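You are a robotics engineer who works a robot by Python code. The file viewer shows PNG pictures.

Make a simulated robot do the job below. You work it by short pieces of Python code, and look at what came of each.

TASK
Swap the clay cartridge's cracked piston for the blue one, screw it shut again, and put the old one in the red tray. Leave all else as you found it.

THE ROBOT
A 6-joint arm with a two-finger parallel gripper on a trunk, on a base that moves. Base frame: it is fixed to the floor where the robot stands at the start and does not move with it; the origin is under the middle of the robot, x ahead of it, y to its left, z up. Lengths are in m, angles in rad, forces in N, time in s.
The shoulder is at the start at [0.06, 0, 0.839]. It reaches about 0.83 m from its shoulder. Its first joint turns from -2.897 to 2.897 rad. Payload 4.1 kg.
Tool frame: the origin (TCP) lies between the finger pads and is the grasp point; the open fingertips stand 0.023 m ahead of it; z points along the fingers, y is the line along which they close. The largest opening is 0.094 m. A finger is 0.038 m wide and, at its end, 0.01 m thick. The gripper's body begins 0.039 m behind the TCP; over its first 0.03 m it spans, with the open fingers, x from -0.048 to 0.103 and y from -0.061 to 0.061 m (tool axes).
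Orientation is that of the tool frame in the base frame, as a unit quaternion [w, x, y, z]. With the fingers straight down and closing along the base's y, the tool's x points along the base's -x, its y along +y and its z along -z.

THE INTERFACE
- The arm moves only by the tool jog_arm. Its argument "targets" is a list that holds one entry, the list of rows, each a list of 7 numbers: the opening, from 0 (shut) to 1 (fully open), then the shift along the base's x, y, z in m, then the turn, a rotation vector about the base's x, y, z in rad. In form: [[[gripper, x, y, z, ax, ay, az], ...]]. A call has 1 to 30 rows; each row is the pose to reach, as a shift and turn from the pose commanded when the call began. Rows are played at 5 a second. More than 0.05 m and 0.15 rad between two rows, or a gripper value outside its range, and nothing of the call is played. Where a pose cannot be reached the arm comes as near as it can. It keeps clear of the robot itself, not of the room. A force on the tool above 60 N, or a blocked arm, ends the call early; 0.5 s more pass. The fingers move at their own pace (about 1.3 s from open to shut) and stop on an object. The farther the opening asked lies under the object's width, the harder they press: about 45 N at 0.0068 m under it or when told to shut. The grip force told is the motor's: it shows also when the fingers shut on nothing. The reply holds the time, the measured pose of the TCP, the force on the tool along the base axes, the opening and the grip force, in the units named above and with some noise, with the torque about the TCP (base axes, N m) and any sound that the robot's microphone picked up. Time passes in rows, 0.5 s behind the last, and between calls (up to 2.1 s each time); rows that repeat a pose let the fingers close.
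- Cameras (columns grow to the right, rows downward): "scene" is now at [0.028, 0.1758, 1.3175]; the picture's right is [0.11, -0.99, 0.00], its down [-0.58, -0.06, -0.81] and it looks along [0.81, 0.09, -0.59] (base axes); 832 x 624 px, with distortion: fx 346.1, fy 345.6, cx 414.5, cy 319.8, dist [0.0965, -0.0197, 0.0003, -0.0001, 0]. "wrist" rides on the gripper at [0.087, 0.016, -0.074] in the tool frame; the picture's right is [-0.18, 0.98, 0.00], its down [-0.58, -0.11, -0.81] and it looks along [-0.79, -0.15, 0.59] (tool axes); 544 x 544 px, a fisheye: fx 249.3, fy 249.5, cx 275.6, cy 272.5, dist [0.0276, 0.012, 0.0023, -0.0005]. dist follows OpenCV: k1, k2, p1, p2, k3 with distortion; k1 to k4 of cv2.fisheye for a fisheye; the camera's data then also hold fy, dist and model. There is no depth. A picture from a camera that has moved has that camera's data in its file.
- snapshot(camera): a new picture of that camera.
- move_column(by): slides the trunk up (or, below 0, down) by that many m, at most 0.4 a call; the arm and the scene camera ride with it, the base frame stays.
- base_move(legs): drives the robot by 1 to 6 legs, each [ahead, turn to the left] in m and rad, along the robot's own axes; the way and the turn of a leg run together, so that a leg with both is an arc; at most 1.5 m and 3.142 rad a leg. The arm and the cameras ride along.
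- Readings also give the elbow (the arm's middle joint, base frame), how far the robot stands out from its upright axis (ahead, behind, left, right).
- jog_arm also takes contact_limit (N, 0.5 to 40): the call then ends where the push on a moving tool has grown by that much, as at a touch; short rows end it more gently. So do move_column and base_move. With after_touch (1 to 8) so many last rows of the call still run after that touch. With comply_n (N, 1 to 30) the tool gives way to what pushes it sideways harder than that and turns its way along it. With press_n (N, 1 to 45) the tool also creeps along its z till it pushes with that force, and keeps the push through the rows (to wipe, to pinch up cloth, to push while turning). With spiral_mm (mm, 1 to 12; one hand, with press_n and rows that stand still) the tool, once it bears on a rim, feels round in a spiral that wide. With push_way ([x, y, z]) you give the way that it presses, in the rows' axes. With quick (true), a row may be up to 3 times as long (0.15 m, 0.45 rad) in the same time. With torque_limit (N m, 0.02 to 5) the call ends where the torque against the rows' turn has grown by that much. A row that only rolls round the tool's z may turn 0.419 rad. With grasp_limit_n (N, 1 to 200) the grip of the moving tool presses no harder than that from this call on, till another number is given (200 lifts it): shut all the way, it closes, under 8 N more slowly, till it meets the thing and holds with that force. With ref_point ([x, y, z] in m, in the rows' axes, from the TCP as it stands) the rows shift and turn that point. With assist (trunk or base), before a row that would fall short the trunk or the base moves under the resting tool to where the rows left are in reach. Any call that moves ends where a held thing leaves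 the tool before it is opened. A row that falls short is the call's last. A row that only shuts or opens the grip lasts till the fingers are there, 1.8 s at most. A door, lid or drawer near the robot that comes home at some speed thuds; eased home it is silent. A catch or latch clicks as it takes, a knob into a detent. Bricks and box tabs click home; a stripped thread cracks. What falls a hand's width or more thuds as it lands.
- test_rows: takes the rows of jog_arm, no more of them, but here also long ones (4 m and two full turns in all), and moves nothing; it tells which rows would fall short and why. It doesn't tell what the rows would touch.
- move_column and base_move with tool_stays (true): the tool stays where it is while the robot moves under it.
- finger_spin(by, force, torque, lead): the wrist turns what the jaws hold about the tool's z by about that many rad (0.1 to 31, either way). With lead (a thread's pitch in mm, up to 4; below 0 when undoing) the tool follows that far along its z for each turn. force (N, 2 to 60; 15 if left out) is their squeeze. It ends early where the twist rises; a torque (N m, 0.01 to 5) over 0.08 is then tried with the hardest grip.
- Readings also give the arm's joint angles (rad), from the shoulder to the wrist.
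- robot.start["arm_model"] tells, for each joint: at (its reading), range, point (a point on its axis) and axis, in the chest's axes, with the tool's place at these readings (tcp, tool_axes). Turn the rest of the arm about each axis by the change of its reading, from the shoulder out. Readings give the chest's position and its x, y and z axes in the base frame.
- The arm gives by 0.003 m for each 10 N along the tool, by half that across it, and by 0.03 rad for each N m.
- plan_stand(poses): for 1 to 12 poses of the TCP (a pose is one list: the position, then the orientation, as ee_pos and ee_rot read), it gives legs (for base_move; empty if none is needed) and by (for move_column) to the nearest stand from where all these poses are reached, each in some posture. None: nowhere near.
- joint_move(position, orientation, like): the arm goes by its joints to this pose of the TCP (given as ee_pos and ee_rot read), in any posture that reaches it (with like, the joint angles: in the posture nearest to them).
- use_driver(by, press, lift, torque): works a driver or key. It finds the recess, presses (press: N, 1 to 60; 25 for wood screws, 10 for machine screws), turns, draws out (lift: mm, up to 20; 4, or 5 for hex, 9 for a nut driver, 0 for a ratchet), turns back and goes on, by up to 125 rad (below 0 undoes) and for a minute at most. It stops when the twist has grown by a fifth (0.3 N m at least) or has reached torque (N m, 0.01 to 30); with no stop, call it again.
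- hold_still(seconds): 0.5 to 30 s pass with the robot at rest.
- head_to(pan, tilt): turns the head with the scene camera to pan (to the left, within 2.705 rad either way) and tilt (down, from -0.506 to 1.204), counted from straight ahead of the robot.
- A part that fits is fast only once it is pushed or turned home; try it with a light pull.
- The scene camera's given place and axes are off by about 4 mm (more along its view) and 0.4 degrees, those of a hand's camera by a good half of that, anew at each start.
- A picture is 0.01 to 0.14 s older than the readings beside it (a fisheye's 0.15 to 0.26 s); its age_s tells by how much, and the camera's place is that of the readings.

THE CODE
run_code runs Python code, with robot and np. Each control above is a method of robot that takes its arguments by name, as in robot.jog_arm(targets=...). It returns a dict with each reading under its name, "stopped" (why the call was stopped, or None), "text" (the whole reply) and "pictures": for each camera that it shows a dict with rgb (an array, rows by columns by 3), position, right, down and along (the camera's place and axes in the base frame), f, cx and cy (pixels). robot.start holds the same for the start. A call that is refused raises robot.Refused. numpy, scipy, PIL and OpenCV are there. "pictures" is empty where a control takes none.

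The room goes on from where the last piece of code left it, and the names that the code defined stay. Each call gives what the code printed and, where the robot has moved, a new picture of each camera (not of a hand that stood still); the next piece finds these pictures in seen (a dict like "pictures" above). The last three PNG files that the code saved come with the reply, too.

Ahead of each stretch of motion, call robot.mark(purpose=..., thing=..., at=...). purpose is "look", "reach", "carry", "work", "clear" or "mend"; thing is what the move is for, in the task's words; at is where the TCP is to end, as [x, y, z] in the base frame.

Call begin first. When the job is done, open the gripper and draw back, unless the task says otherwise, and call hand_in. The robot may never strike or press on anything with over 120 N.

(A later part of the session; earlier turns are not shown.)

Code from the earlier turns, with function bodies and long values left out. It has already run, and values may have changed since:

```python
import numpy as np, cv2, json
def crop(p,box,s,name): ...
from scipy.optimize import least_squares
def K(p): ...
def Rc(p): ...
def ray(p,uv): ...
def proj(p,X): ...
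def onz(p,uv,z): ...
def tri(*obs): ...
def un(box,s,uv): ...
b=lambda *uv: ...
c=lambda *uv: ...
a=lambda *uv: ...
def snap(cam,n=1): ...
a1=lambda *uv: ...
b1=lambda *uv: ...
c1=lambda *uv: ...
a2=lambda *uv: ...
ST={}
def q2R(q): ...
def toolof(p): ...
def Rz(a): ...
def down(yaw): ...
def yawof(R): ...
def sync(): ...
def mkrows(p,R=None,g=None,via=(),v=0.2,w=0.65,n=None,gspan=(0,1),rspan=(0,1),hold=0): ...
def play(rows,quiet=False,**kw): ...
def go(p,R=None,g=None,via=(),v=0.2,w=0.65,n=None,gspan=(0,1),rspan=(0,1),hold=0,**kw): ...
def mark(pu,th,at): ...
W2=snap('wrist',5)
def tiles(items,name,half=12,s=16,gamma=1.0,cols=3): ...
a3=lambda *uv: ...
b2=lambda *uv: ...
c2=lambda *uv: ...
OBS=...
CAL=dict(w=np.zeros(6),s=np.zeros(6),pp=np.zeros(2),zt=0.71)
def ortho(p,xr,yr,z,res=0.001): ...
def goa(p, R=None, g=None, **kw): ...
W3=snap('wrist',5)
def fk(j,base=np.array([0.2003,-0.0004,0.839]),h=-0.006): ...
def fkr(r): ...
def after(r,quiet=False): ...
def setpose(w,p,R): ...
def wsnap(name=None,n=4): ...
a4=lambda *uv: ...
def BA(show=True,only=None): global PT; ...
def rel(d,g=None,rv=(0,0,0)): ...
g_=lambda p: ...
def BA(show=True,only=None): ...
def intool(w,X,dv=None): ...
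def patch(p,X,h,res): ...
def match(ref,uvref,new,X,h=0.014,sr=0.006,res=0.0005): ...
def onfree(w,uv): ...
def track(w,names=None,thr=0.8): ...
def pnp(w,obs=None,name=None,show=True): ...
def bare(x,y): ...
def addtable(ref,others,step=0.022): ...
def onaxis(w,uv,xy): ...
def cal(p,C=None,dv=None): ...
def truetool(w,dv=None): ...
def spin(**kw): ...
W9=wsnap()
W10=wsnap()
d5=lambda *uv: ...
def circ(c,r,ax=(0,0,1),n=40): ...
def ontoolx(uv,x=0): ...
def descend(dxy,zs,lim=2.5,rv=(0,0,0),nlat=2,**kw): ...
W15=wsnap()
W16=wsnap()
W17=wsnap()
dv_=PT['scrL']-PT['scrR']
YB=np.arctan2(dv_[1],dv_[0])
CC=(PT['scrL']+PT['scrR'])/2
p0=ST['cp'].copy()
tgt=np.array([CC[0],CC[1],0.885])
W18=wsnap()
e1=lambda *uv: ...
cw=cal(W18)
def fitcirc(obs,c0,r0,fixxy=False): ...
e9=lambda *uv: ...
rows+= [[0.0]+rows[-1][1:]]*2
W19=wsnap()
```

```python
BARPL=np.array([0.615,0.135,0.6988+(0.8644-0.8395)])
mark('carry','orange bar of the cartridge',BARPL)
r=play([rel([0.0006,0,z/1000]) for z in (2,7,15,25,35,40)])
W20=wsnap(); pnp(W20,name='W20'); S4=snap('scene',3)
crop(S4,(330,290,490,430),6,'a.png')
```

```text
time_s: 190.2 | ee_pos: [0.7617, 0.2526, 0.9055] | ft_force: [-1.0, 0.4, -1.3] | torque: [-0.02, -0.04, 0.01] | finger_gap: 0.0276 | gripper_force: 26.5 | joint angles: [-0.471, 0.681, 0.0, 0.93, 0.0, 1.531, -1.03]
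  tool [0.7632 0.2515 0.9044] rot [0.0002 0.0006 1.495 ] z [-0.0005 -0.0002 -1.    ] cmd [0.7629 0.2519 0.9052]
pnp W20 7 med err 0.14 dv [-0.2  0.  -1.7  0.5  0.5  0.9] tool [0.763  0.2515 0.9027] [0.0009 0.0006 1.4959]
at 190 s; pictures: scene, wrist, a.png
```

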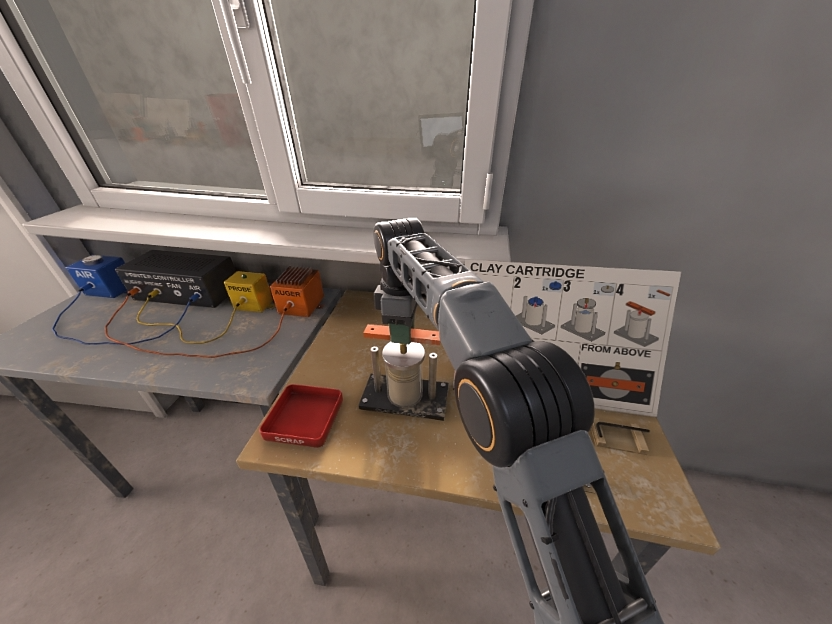

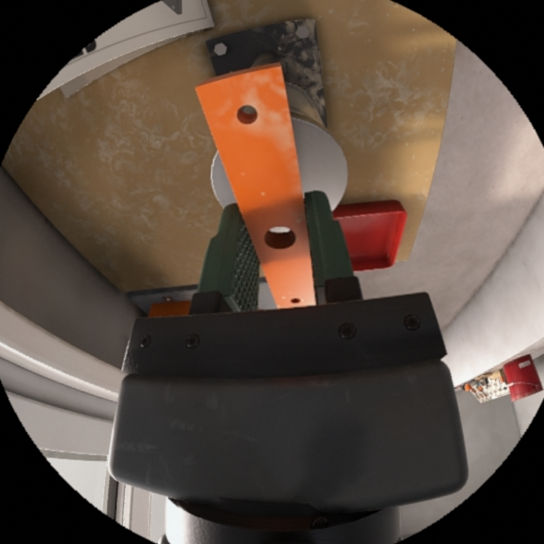

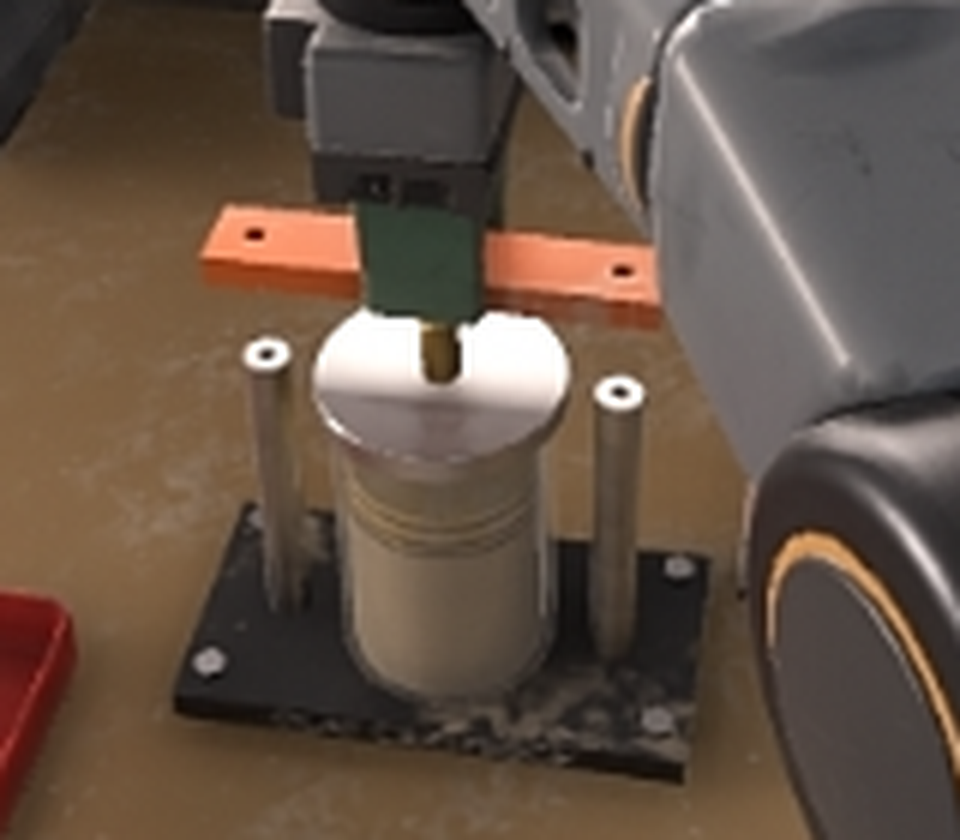

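```python
r=go(BARPL+[0,0,0.005],via=[[0.67,0.19,0.915],BARPL+[0,0,0.09]])
c0=ST['cp'].copy()
r=descend([0,0],np.array([2,3.5,4.5,5.5,6.5,7.5,8.5])/1000)
W21=wsnap(); pnp(W21,name='W21')
```

```text
time_s: 192.7 | ee_pos: [0.6117, 0.1346, 0.7288] | ft_force: [0.1, -0.2, -1.1] | torque: [-0.01, 0.0, 0.02] | finger_gap: 0.0276 | gripper_force: 26.3 | joint angles: [-0.372, 0.288, 0.0, 2.108, 0.002, 0.744, -1.129]
  tool [0.6139 0.135  0.7282] rot [ 0.0008 -0.0021  1.4936] z [ 0.0009  0.0018 -1.    ] cmd [0.615  0.135  0.7287]
time_s: 194.2 | ee_pos: [0.6126, 0.1351, 0.7258] | ft_force: [0.8, 0.7, -1.8] | torque: [0.02, 0.01, -0.02] | finger_gap: 0.0276 | gripper_force: 26.1 | joint angles: [-0.372, 0.298, 0.0, 2.107, 0.002, 0.737, -1.129] | trunk travel left (down, up): [-0.27, 0.32] | stopped in row 5: the force on the tool changed by as much as was asked; the commanded pose now lies on the row's line, as far along as the tool got
  tool [0.6144 0.1352 0.7257] rot [ 0.0016 -0.      1.4936] z [-0.001   0.0011 -1.    ] cmd [0.615  0.135  0.7202]
  STOP: stopped in row 5: the force on the tool changed by as much as was asked; the commanded pose now lies on the row's line, as far along as the tool got
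pnp W21 10 med err 0.15 dv [ 0.   0.1 -1.1  0.1  2.3 -0.4] tool [0.6144 0.1353 0.7246] [0.0035 0.0018 1.4932]
at 194 s; pictures: scene, wrist
```

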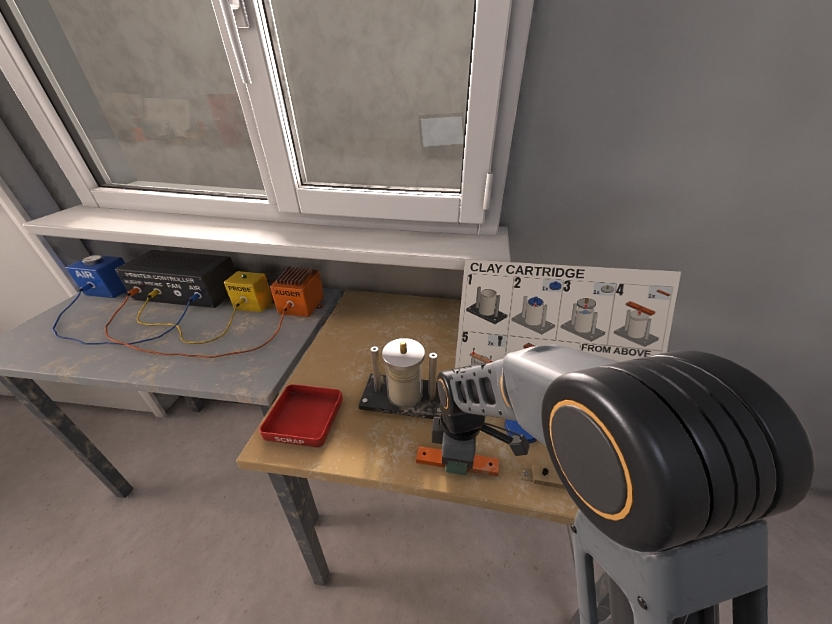

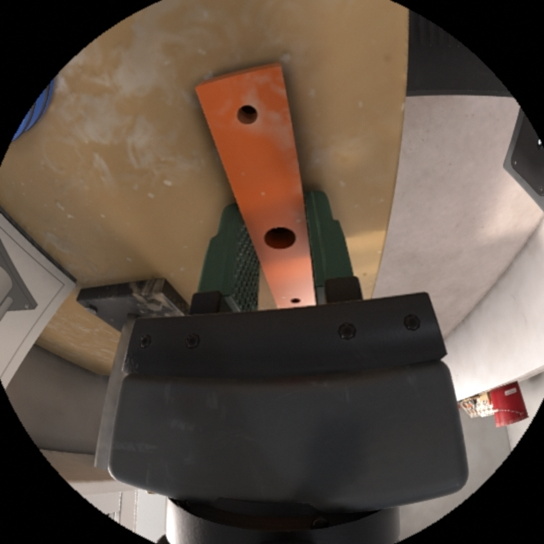

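```python
ST['cp'],ST['cR']=np.array([0.615,0.135,0.7248]),down(YB)
mark('clear','orange bar of the cartridge',[0.615,0.135,0.75])
r=play([rel([0,0,-0.0003],0.42)],quiet=True)
p0=ST['cp'].copy(); tgt=np.array([CC[0],CC[1],0.893]); Y0=YB-np.pi/2
mark('reach','lid of the cartridge',[CC[0],CC[1],0.866])
r=go(tgt,down(Y0),0.3,via=[p0+[0,0,0.03],p0+[0,0.0,0.08],[0.68,0.2,0.95],tgt+[0,0,0.04]],gspan=(0.2,0.8),rspan=(0.07,0.97),n=16,hold=1)
W22=wsnap(); pnp(W22,name='W22')
tiles([(W22,proj(cal(W22),X)) for X in [np.r_[PT['scrR'][:2],0.8393],PT['brass'],np.r_[PT['scrL'][:2],0.8393]]],'a.png',half=18,s=12)
```

```text
time_s: 198.5 | ee_pos: [0.7616, 0.2513, 0.8931] | ft_force: [0.3, 0.8, 0.8] | torque: [-0.01, 0.0, 0.03] | finger_gap: 0.0277 | gripper_force: 0.0 | joint angles: [-0.473, 0.672, 0.0, 0.979, -0.002, 1.487, 0.545] | trunk travel left (down, up): [-0.27, 0.32]
  tool [0.7622 0.2519 0.8939] rot [-0.0001 -0.004  -0.0778] z [ 0.004  -0.0002 -1.    ] cmd [0.7627 0.2519 0.893 ]
pnp W22 51 med err 0.08 dv [-0.2  0.   0.5  1.4  2.   0.9] tool [0.762  0.2519 0.8944] [ 0.0013 -0.0019 -0.0769]
at 199 s; pictures: scene, wrist, a.png
```

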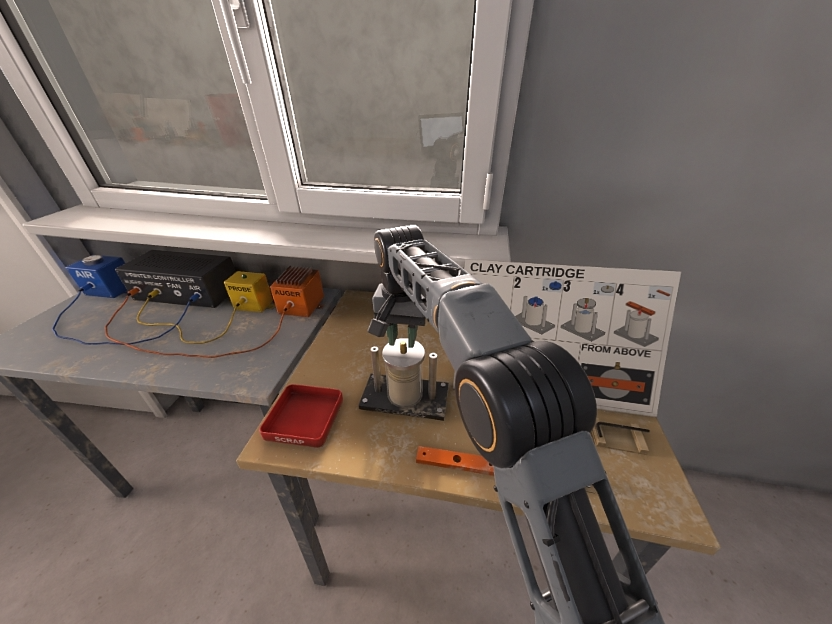

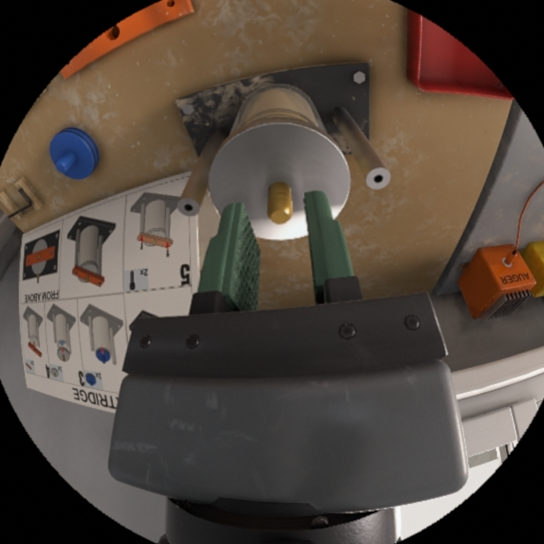

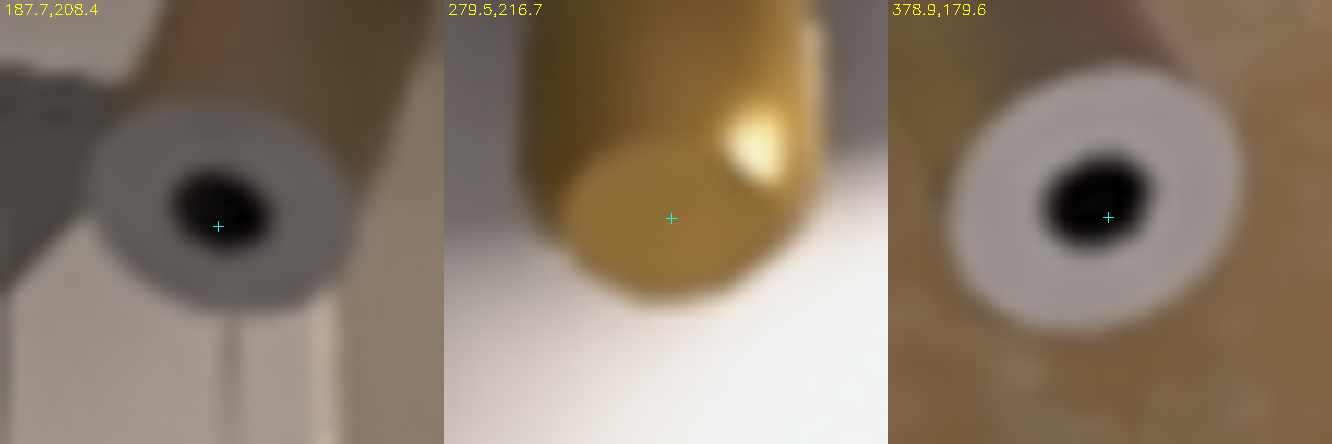

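```python
OBS['postR']={'W22':(187.9,207.1)}; OBS['postL']={'W22':(377.9,178.3)}; OBS['brass']['W22']=(280.0,216.6)
rows=mkrows([CC[0]+0.0002,CC[1],0.8665],None,0.24,n=3); rows+= [[0.0]+rows[-1][1:]]*2
r=play(rows,grasp_limit_n=200)
W23=wsnap(); pnp(W23,name='W23'); LIDGRIP=(ST['cp'].copy(),ST['cR'].copy())
LIDPL=np.array([0.635,0.295,0.74])
mark('carry','lid of the cartridge',LIDPL)
r=play([rel([0,0,z/1000]) for z in (1.5,5,10,17,26,36,42,44)])
W24=wsnap(); pnp(W24,name='W24'); S5=snap('scene',4)
crop(S5,(350,300,460,420),8,'a.png')
tiles([(w,proj(cal(w),X)) for w in (W23,W24) for X in [np.r_[PT['scrR'][:2],0.838],np.r_[PT['scrL'][:2],0.838]]],'b.png',half=14,s=12,cols=4)
```

```text
time_s: 200.2 | ee_pos: [0.7632, 0.2516, 0.8661] | ft_force: [0.8, -0.6, 0.2] | mean force: [-0.77, -0.23, -0.06] | torque: [-0.03, 0.01, 0.03] | finger_gap: 0.0134 | gripper_force: 44.3 | joint angles: [-0.471, 0.679, 0.0, 1.044, -0.002, 1.415, 0.545] | trunk travel left (down, up): [-0.27, 0.32]
  tool [0.7639 0.2515 0.868 ] rot [-0.0001 -0.004  -0.0797] z [ 0.004  -0.0002 -1.    ] cmd [0.7629 0.2519 0.8665]
pnp W23 47 med err 0.08 dv [-0.5  0.8 -1.5  0.9  1.2  3.9] tool [0.7635 0.2522 0.8664] [ 0.0008 -0.0027 -0.0757]
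time_s: 202.0 | ee_pos: [0.7615, 0.2529, 0.9094] | ft_force: [0.2, -0.7, -1.7] | torque: [0.0, 0.02, -0.01] | finger_gap: 0.0134 | gripper_force: 44.6 | joint angles: [-0.471, 0.684, 0.0, 0.913, -0.002, 1.545, 0.543] | trunk travel left (down, up): [-0.27, 0.32]
  tool [0.7636 0.2513 0.9095] rot [-0.002  -0.0005 -0.0779] z [ 0.0004 -0.002  -1.    ] cmd [0.7629 0.2519 0.9105]
pnp W24 52 med err 0.08 dv [-1.   0.9 -2.4  3.2 -1.5  1.9] tool [0.7626 0.2522 0.9071] [ 0.0012 -0.0019 -0.076 ]
at 202 s; pictures: scene, wrist, a.png, b.png
```

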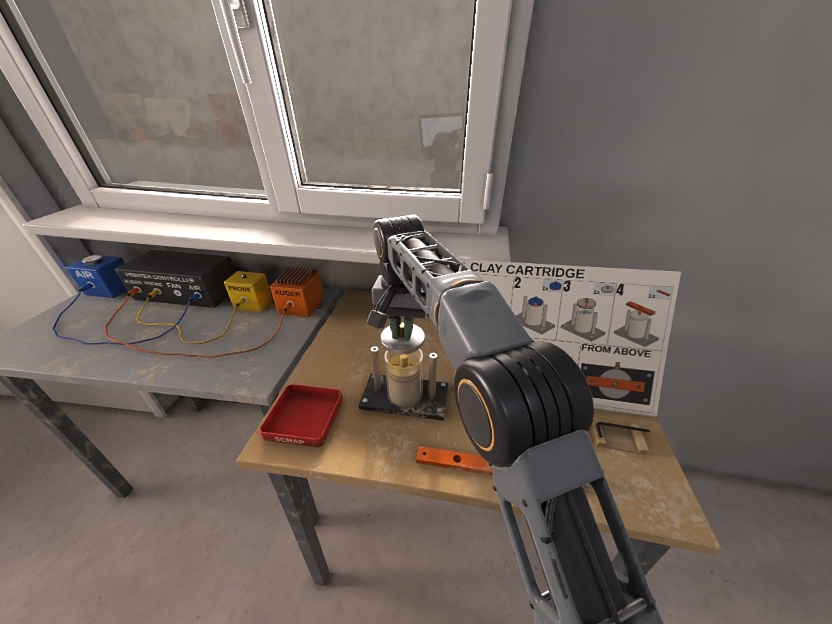

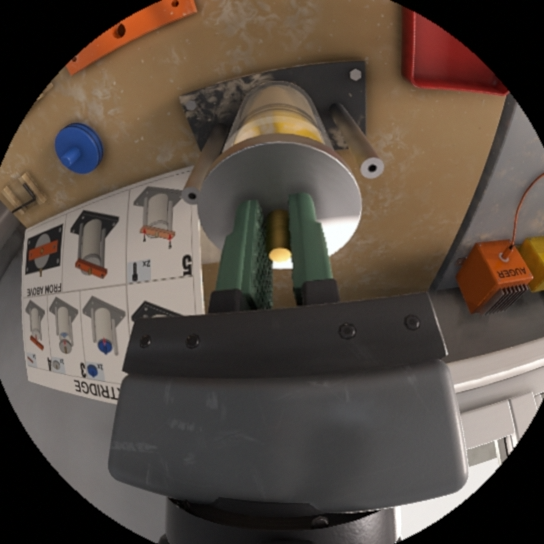

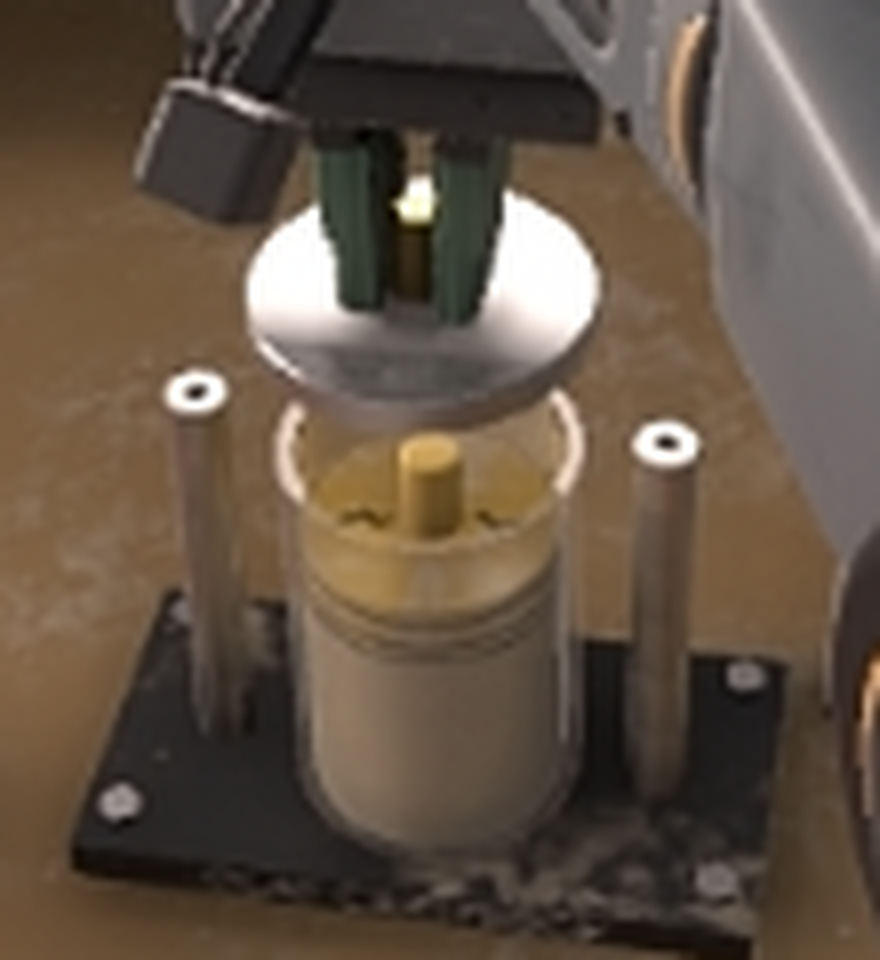

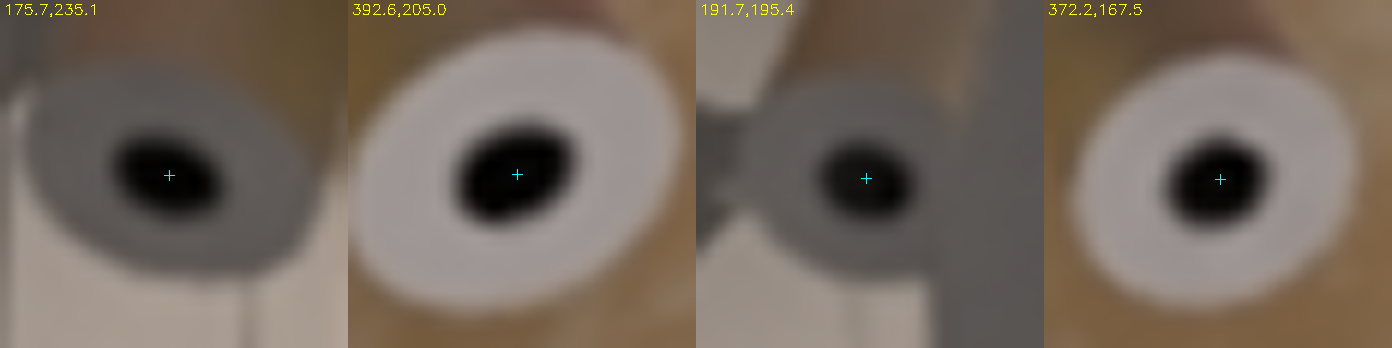

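```python
OBS['postR'].update(W23=(175.5,235.2),W24=(191.7,195.6)); OBS['postL'].update(W23=(392.4,204.8),W24=(372.0,167.7))
LIDPL=np.array([0.638,0.29,0.75])
r=go(LIDPL,via=[[0.645,0.285,0.925],LIDPL+[0,0,0.08]])
r=descend([0,0],np.arange(2,21,1.4)/1000)
W25=wsnap(); pnp(W25,name='W25')
```

```text
time_s: 204.3 | ee_pos: [0.6351, 0.2904, 0.7514] | ft_force: [-0.7, 0.1, -1.5] | torque: [-0.02, 0.03, 0.0] | finger_gap: 0.0134 | gripper_force: 44.9 | joint angles: [-0.665, 0.499, 0.0, 1.695, -0.002, 0.946, 0.737] | trunk travel left (down, up): [-0.27, 0.32]
  tool [0.6369 0.2905 0.7527] rot [-0.0003 -0.0022 -0.0768] z [ 0.0022 -0.0004 -1.    ] cmd [0.638 0.29  0.75 ]
time_s: 206.1 | ee_pos: [0.6376, 0.2902, 0.7431] | ft_force: [0.0, 0.8, -1.9] | torque: [0.03, 0.0, -0.01] | finger_gap: 0.0131 | gripper_force: 44.5 | joint angles: [-0.663, 0.515, 0.0, 1.7, -0.002, 0.925, 0.737] | stopped in row 7: the force on the tool changed by as much as was asked; the commanded pose now lies on the row's line, as far along as the tool got
  tool [0.6379 0.2901 0.7426] rot [-0.0003 -0.0022 -0.0787] z [ 0.0022 -0.0004 -1.    ] cmd [0.638  0.29   0.7298]
  STOP: stopped in row 7: the force on the tool changed by as much as was asked; the commanded pose now lies on the row's line, as far along as the tool got
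pnp W25 9 med err 0.11 dv [ 0.2  0.4 -0.5  0.5 -0.1  1. ] tool [0.638  0.2905 0.7421] [ 0.0003 -0.0022 -0.0778]
at 206 s; pictures: scene, wrist
```

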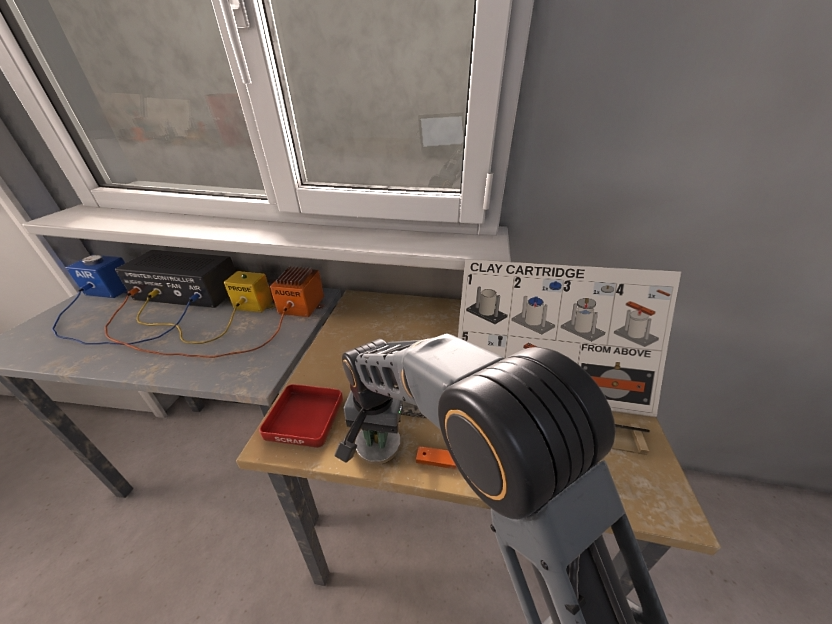

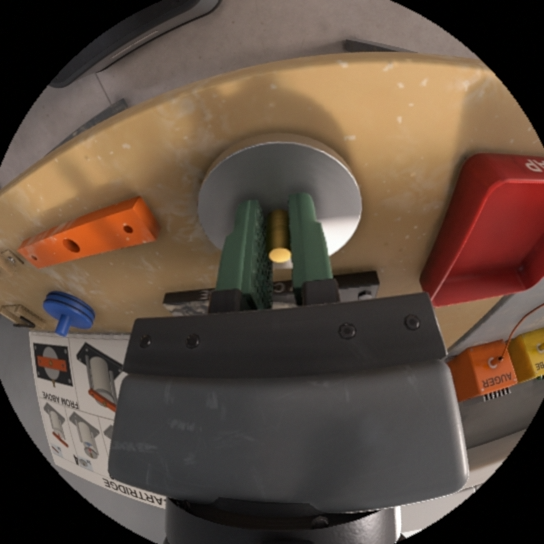

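```python
ST['cp'],ST['cR']=np.array([0.638,0.29,0.7423]),down(Y0)
mark('clear','lid of the cartridge',[0.638,0.29,0.775])
r=play([rel([0,0,-0.0004],0.26)],quiet=True)
p0=ST['cp'].copy(); tgt=np.array([CC[0],CC[1],0.865])
mark('reach','cracked piston',[CC[0],CC[1],0.82])
r=go(tgt,None,0.245,via=[p0+[0,0,0.04],p0+[0,0.0,0.15],[0.72,0.265,0.92],tgt+[0,0,0.035]],hold=1)
W26=wsnap(); pnp(W26,name='W26'); S6=snap('scene',4)
crop(W26,(160,70,420,280),5,'a.png')
```

```text
time_s: 209.5 | ee_pos: [0.7621, 0.2508, 0.8661] | ft_force: [-1.1, -0.2, -0.1] | torque: [-0.01, 0.01, -0.03] | finger_gap: 0.0243 | gripper_force: 0.1 | joint angles: [-0.471, 0.677, 0.0, 1.052, -0.002, 1.41, 0.543]
  tool [0.7633 0.2511 0.8654] rot [-0.0005 -0.0031 -0.0777] z [ 0.0031 -0.0007 -1.    ] cmd [0.7627 0.2519 0.865 ]
pnp W26 45 med err 0.07 dv [-0.2  0.3 -0.1  0.8  1.3  1.5] tool [0.7631 0.2514 0.8653] [ 0.0003 -0.0018 -0.0762]
at 210 s; pictures: scene, wrist, a.png
```

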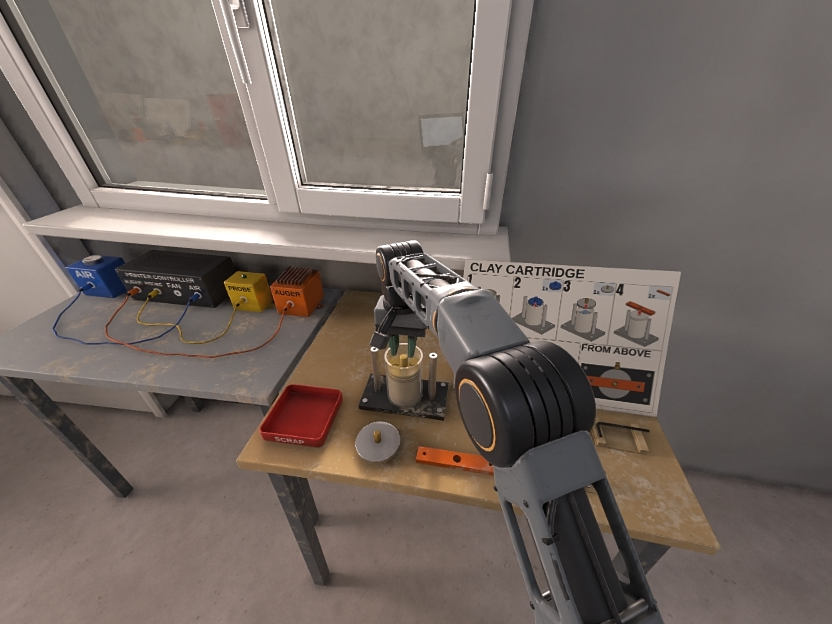

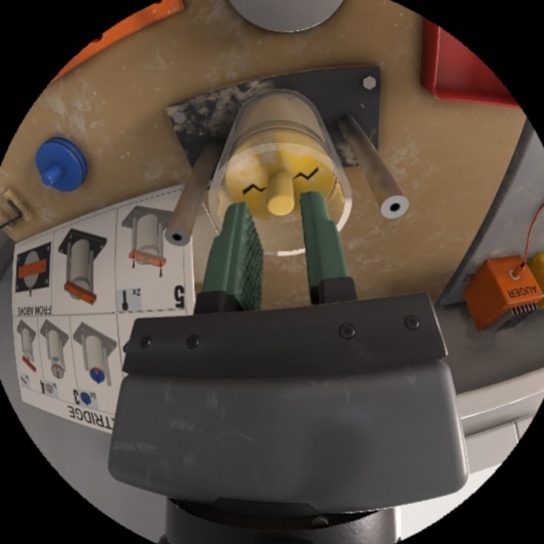

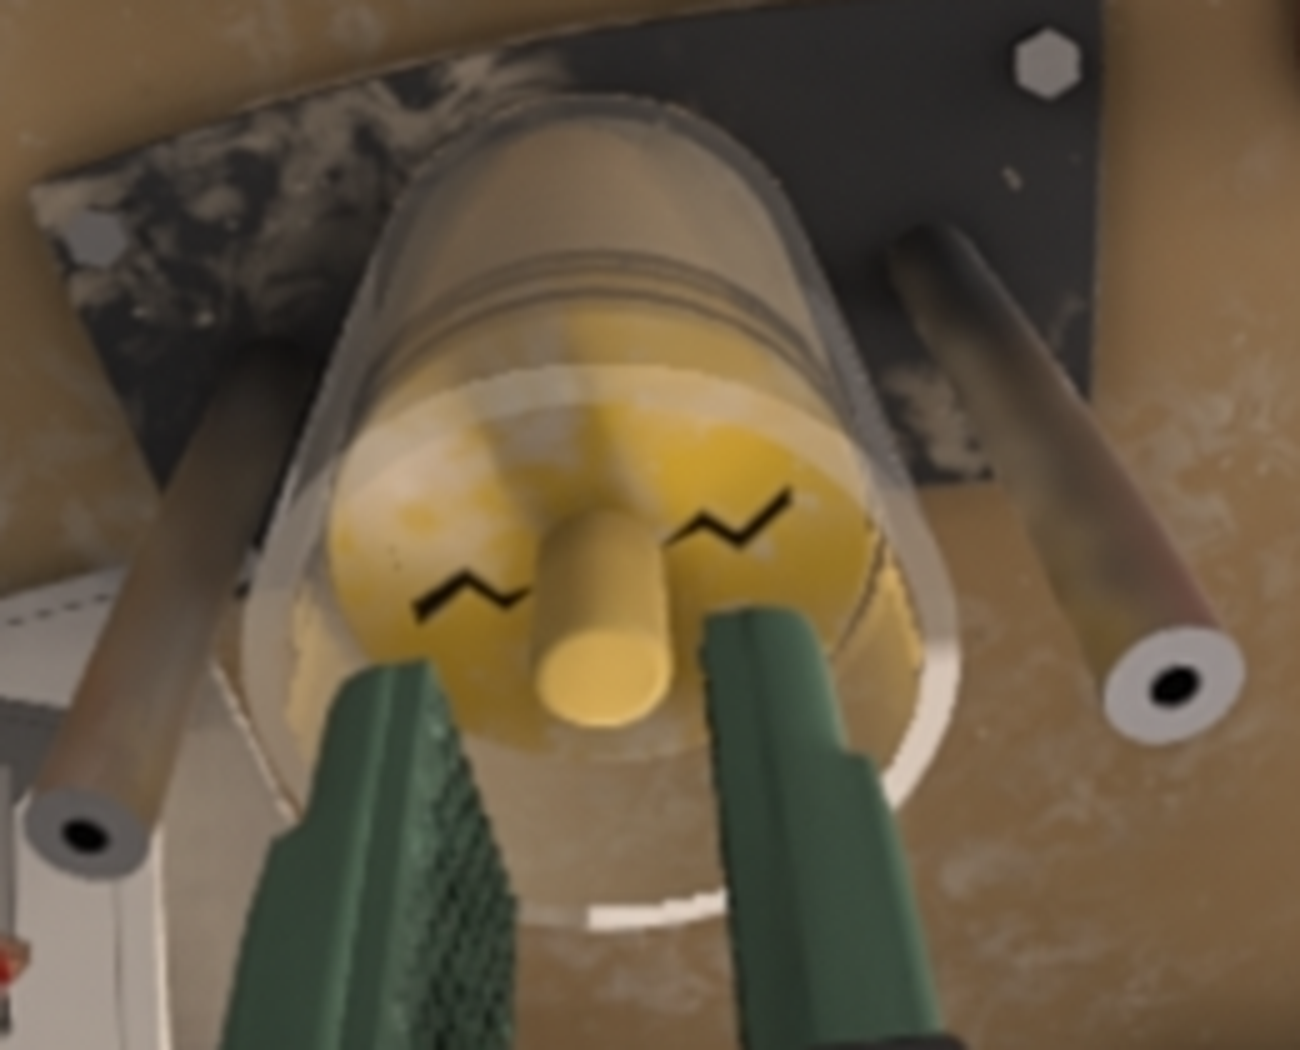

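```python
f1=lambda *uv:un((160,70),5,uv)
OBS['postR']['W26']=f1(85,835); OBS['postL']['W26']=f1(1175,685)
BA(False); FIXED=['boltFL','boltFR','boltBR']
print(PT['postR'],PT['postL'],PT['scrR'],PT['scrL'],CAL); CC=(PT['postR']+PT['postL'])/2; print(CC)
print('stem top',onaxis(W26,f1(603,678),CC))
print('outer rim',fitcirc([(W26,[f1(*u) for u in [(243,660),(272,535),(400,415),(590,364),(760,395),(880,478),(945,580),(960,660),(940,745),(600,930),(700,918)]])],np.r_[CC[:2],0.83],0.04,True))
print('inner rim',fitcirc([(W26,[f1(*u) for u in [(590,405),(720,420),(820,478),(890,560),(922,660),(900,745),(600,906),(690,898),(450,432),(350,500)]])],np.r_[CC[:2],0.83],0.036,True))
print('piston top',fitcirc([(W26,[f1(*u) for u in [(328,545),(345,630),(870,520),(855,600),(620,760),(590,305)]])],np.r_[CC[:2],0.80],0.035,True))
tiles([(W10,(186,272)),(W16,(160,250)),(W17,(153,270))],'a.png',half=50,s=5,gamma=0.6)
```

```text
[0.7584 0.1892 0.8376] [0.7681 0.3138 0.8373] [0.7581 0.1897 0.8561] [0.7677 0.3138 0.8562] {'w': array([-0.0014, -0.0015,  0.0006,  0.0025, -0.0042,  0.0024]), 's': array([ 0.0006,  0.0001,  0.0002, -0.0067,  0.0005,  0.009 ]), 'pp': array([-0.31  , -0.3997]), 'zt': np.float64(0.6988814075417348)}
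[0.7633 0.2515 0.8375]
stem top (np.float64(0.8252932642967287), array([-0.2458,  0.0047]))
outer rim (array([0.7632, 0.2515, 0.829 , 0.0401]), np.float64(0.23))
inner rim (array([0.7632, 0.2515, 0.8286, 0.0358]), np.float64(0.29))
piston top (array([0.7632, 0.2515, 0.8008, 0.0349]), np.float64(0.35))
at 210 s; pictures: a.png
```

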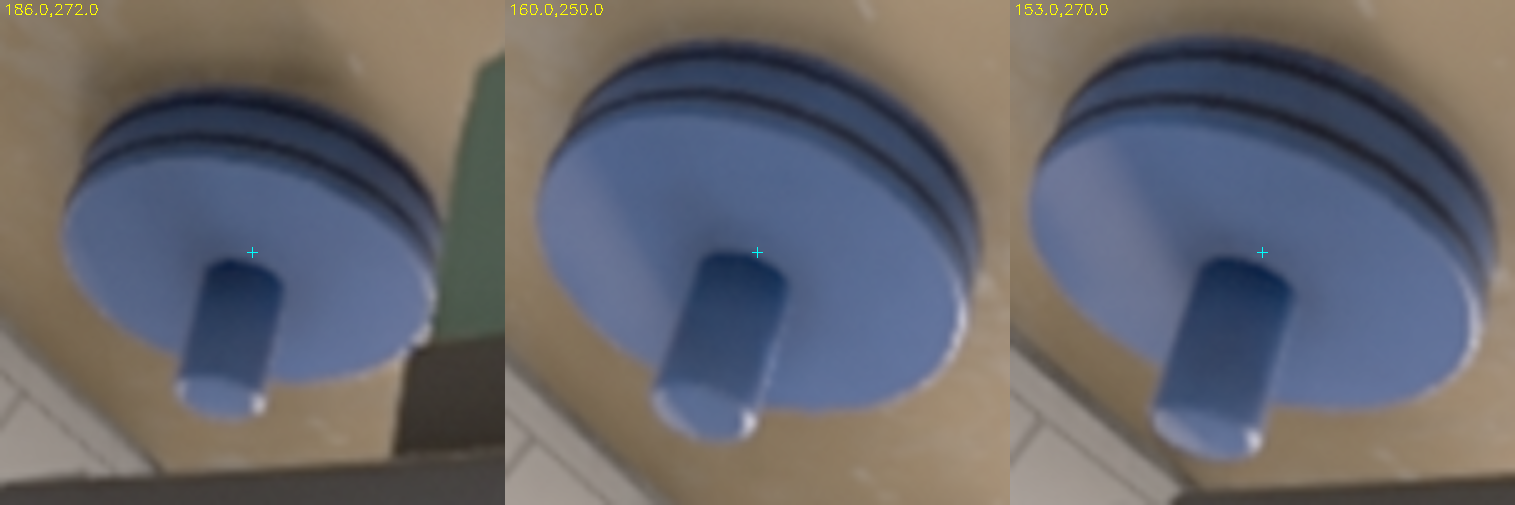

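```python
rows=mkrows([CC[0]-0.0002,CC[1]+0.0002,0.828],None,0.235,n=4); rows+= [[0.0]+rows[-1][1:]]*2
r=play(rows)
W27=wsnap(); pnp(W27,name='W27'); PISGRIP=(ST['cp'].copy(),ST['cR'].copy())
if not r['stopped'] and r['finger_gap']>0.009:
    mark('work','cracked piston',[CC[0],CC[1],0.90])
    r=play([rel([0,0,z/1000]) for z in (1.5,5,10,16,23,30,37,44,52,61,68,72)])
W28=wsnap(); pnp(W28,name='W28'); S7=snap('scene',4)
crop(S7,(350,300,460,420),8,'a.png')
cs=cal(S7)
for z in (0.725,0.73): print([onz(cs,u,z)[:2] for u in [(260,431),(322,439),(342,390),(286,384)]])
print([onz(cal(W15),u,0.728)[:2] for u in [(108,180),(207,159),(147,252)]])
```

```text
time_s: 211.3 | ee_pos: [0.762, 0.2502, 0.8301] | ft_force: [0.7, 0.7, 0.2] | mean force: [-0.44, -0.05, 0.35] | torque: [0.03, 0.02, -0.02] | finger_gap: 0.0146 | gripper_force: 45.5 | joint angles: [-0.469, 0.693, 0.0, 1.131, -0.002, 1.316, 0.543]
  tool [0.7639 0.2502 0.8298] rot [-0.001  -0.0022 -0.0795] z [ 0.0022 -0.0011 -1.    ] cmd [0.7631 0.2517 0.828 ]
pnp W27 35 med err 0.07 dv [-0.2  0.7 -0.4  0.4  0.8  3.2] tool [0.7637 0.2509 0.8294] [-0.0007 -0.0014 -0.0762]
time_s: 214.1 | ee_pos: [0.7618, 0.2537, 0.9002] | ft_force: [-0.4, 0.4, -1.5] | torque: [0.02, 0.01, -0.01] | finger_gap: 0.0146 | gripper_force: 45.1 | joint angles: [-0.475, 0.679, 0.0, 0.946, -0.002, 1.515, 0.546]
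  tool [0.7625 0.2533 0.9001] rot [-0.001  -0.0023 -0.0769] z [ 0.0022 -0.0011 -1.    ] cmd [0.7631 0.2517 0.9   ]
pnp W28 50 med err 0.06 dv [-0.1 -0.3 -1.6 -0.   0.5  0.6] tool [0.7624 0.253  0.8986] [-0.0011 -0.0017 -0.0763]
[array([0.6328, 0.5235]), array([0.6235, 0.3963]), array([0.7491, 0.3913]), array([0.7573, 0.5228])]
[array([0.6294, 0.5205]), array([0.6201, 0.3945]), array([0.7447, 0.3895]), array([0.7528, 0.5199])]
[array([0.7568, 0.5096]), array([0.7502, 0.3854]), array([0.6301, 0.5236])]
at 214 s; pictures: scene, wrist, a.png
```

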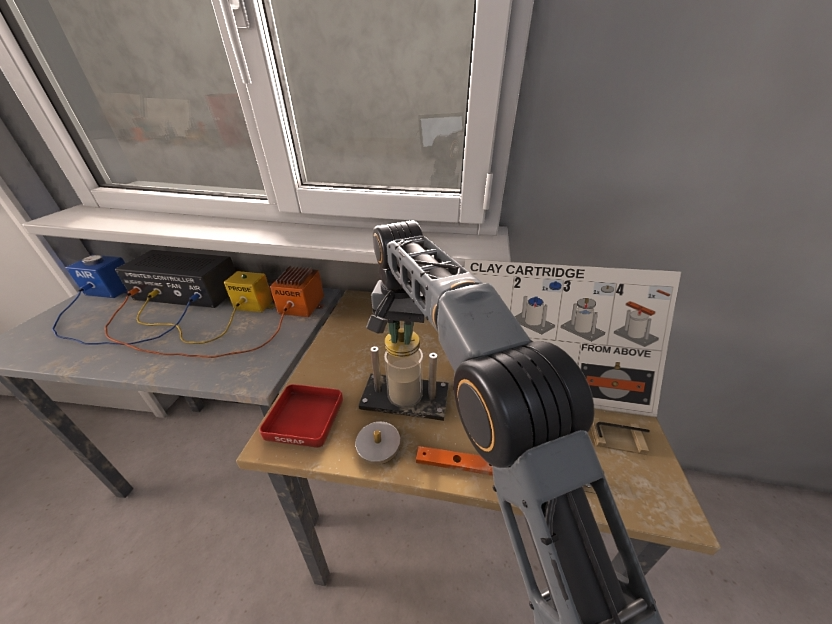

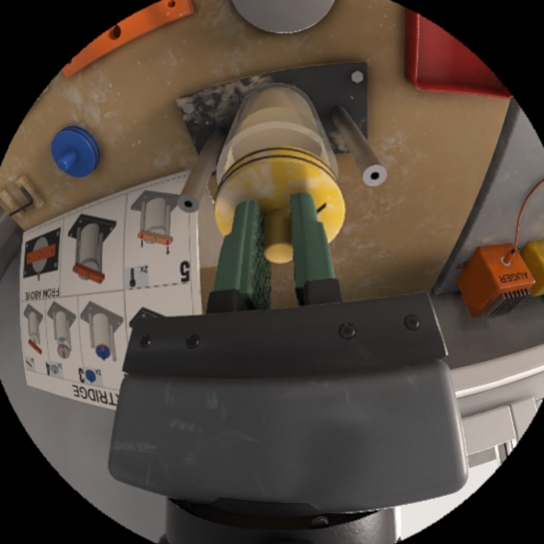

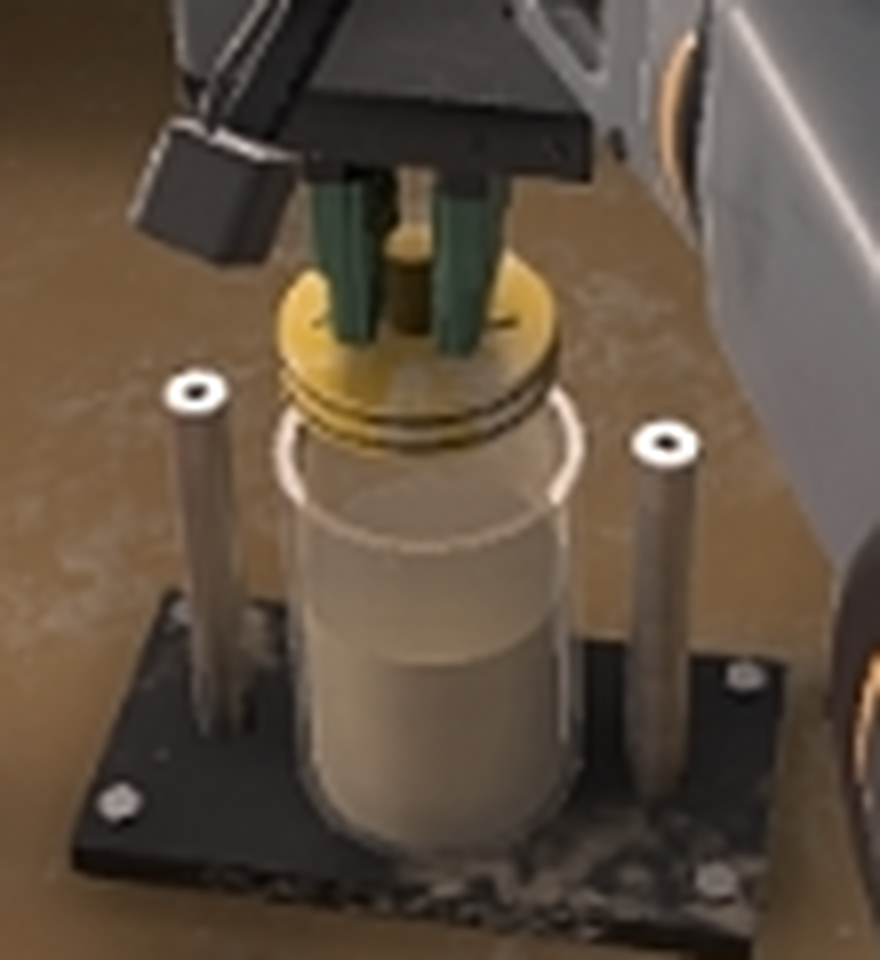

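```python
TR=np.array([0.684,0.450,0.755])
mark('carry','cracked piston',TR-[0,0,0.006])
rows=mkrows(TR,via=[[0.70,0.34,0.92],[0.684,0.447,0.85]])
t_=robot.test_rows(targets=[rows])['text']; print(t_)
if t_.startswith('every'):
    r=play(rows)
    r=descend([0,0],np.arange(2,14,1.3)/1000)
    W29=wsnap(); pnp(W29)
```

```text
every row is in reach
time_s: 216.6 | ee_pos: [0.6845, 0.4522, 0.7554] | ft_force: [0.0, 0.1, -1.4] | torque: [0.03, 0.01, 0.04] | finger_gap: 0.0146 | gripper_force: 44.7 | joint angles: [-0.824, 1.011, 0.0, 0.794, -0.002, 1.337, 0.895]
  tool [0.6842 0.4512 0.7542] rot [-0.0017 -0.0012 -0.0765] z [ 0.0011 -0.0017 -1.    ] cmd [0.684 0.45  0.755]
time_s: 218.5 | ee_pos: [0.6818, 0.4511, 0.7487] | ft_force: [0.7, -0.4, 1.1] | torque: [0.05, -0.01, 0.01] | finger_gap: 0.0146 | gripper_force: 45.5 | joint angles: [-0.822, 1.009, 0.0, 0.815, -0.002, 1.318, 0.895] | stopped in row 7: the force on the tool changed by as much as was asked; the commanded pose now lies on the row's line, as far along as the tool got
  tool [0.6843 0.4495 0.7484] rot [-0.0017 -0.0012 -0.0785] z [ 0.0011 -0.0017 -1.    ] cmd [0.684  0.45   0.7413]
  STOP: stopped in row 7: the force on the tool changed by as much as was asked; the commanded pose now lies on the row's line, as far along as the tool got
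pnp None 5 med err 0.20 dv [ 0.3  0.3 -0.4  0.6  0.1  0.4] tool [0.6847 0.4498 0.748 ] [-0.0011 -0.0011 -0.0781]
at 219 s; pictures: scene, wrist
```

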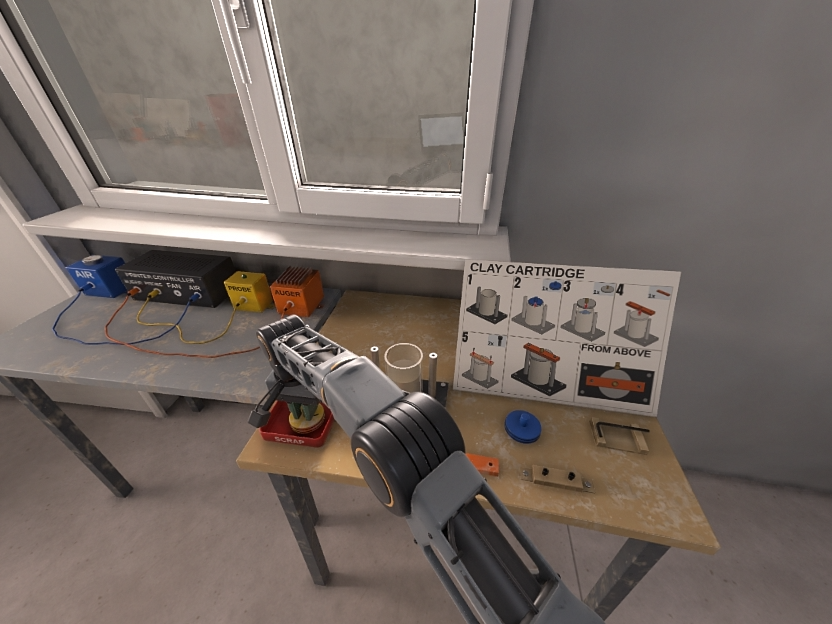

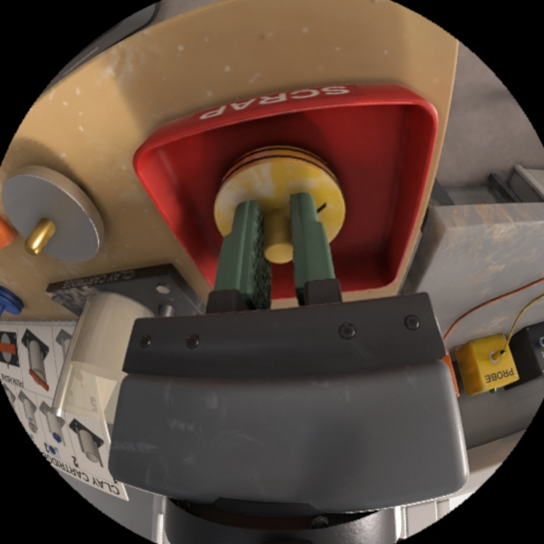

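```python
ST['cp'],ST['cR']=np.array([0.684,0.45,0.748]),down(Y0)
mark('clear','cracked piston',[0.684,0.45,0.79])
r=play([rel([0,0,0],0.29)],quiet=True)
BP=PT['pistontop']; print(BP)
p0=ST['cp'].copy(); tgt=np.array([BP[0],BP[1],0.772])
mark('reach','blue piston',[BP[0],BP[1],0.745])
r=go(tgt,None,0.31,via=[p0+[0,0,0.03],p0+[0,0,0.075],[0.62,0.35,0.85],[0.62,0.12,0.85],tgt+[0,0,0.06]],v=0.22,hold=1)
W30=wsnap(); pnp(W30,name='W30'); S8=snap('scene',4)
tiles([(W30,(280,195),proj(cal(W30),np.vstack([circ(BP,0.007),circ([BP[0],BP[1],0.7168],0.035,n=80)])))],'a.png',half=70,s=7,cols=1,gamma=0.7)
crop(S8,(245,330,465,480),5,'b.png')
```

```text
[0.7021 0.001  0.7414]
time_s: 223.4 | ee_pos: [0.7015, -0.0001, 0.7728] | ft_force: [-0.9, 0.4, 0.2] | torque: [0.03, 0.02, 0.01] | finger_gap: 0.0274 | gripper_force: 0.1 | joint angles: [-0.01, 0.372, 0.0, 1.82, -0.002, 0.949, 0.082]
  tool [0.7026 0.0007 0.7731] rot [-0.0016 -0.0005 -0.0768] z [ 0.0004 -0.0016 -1.    ] cmd [0.7021 0.001  0.772 ]
pnp W30 47 med err 0.11 dv [ 0.8 -0.6  0.2  0.7  0.3  0.1] tool [0.7033 0.0001 0.7733] [-0.0009 -0.0001 -0.0767]
at 223 s; pictures: scene, wrist, a.png, b.png
```

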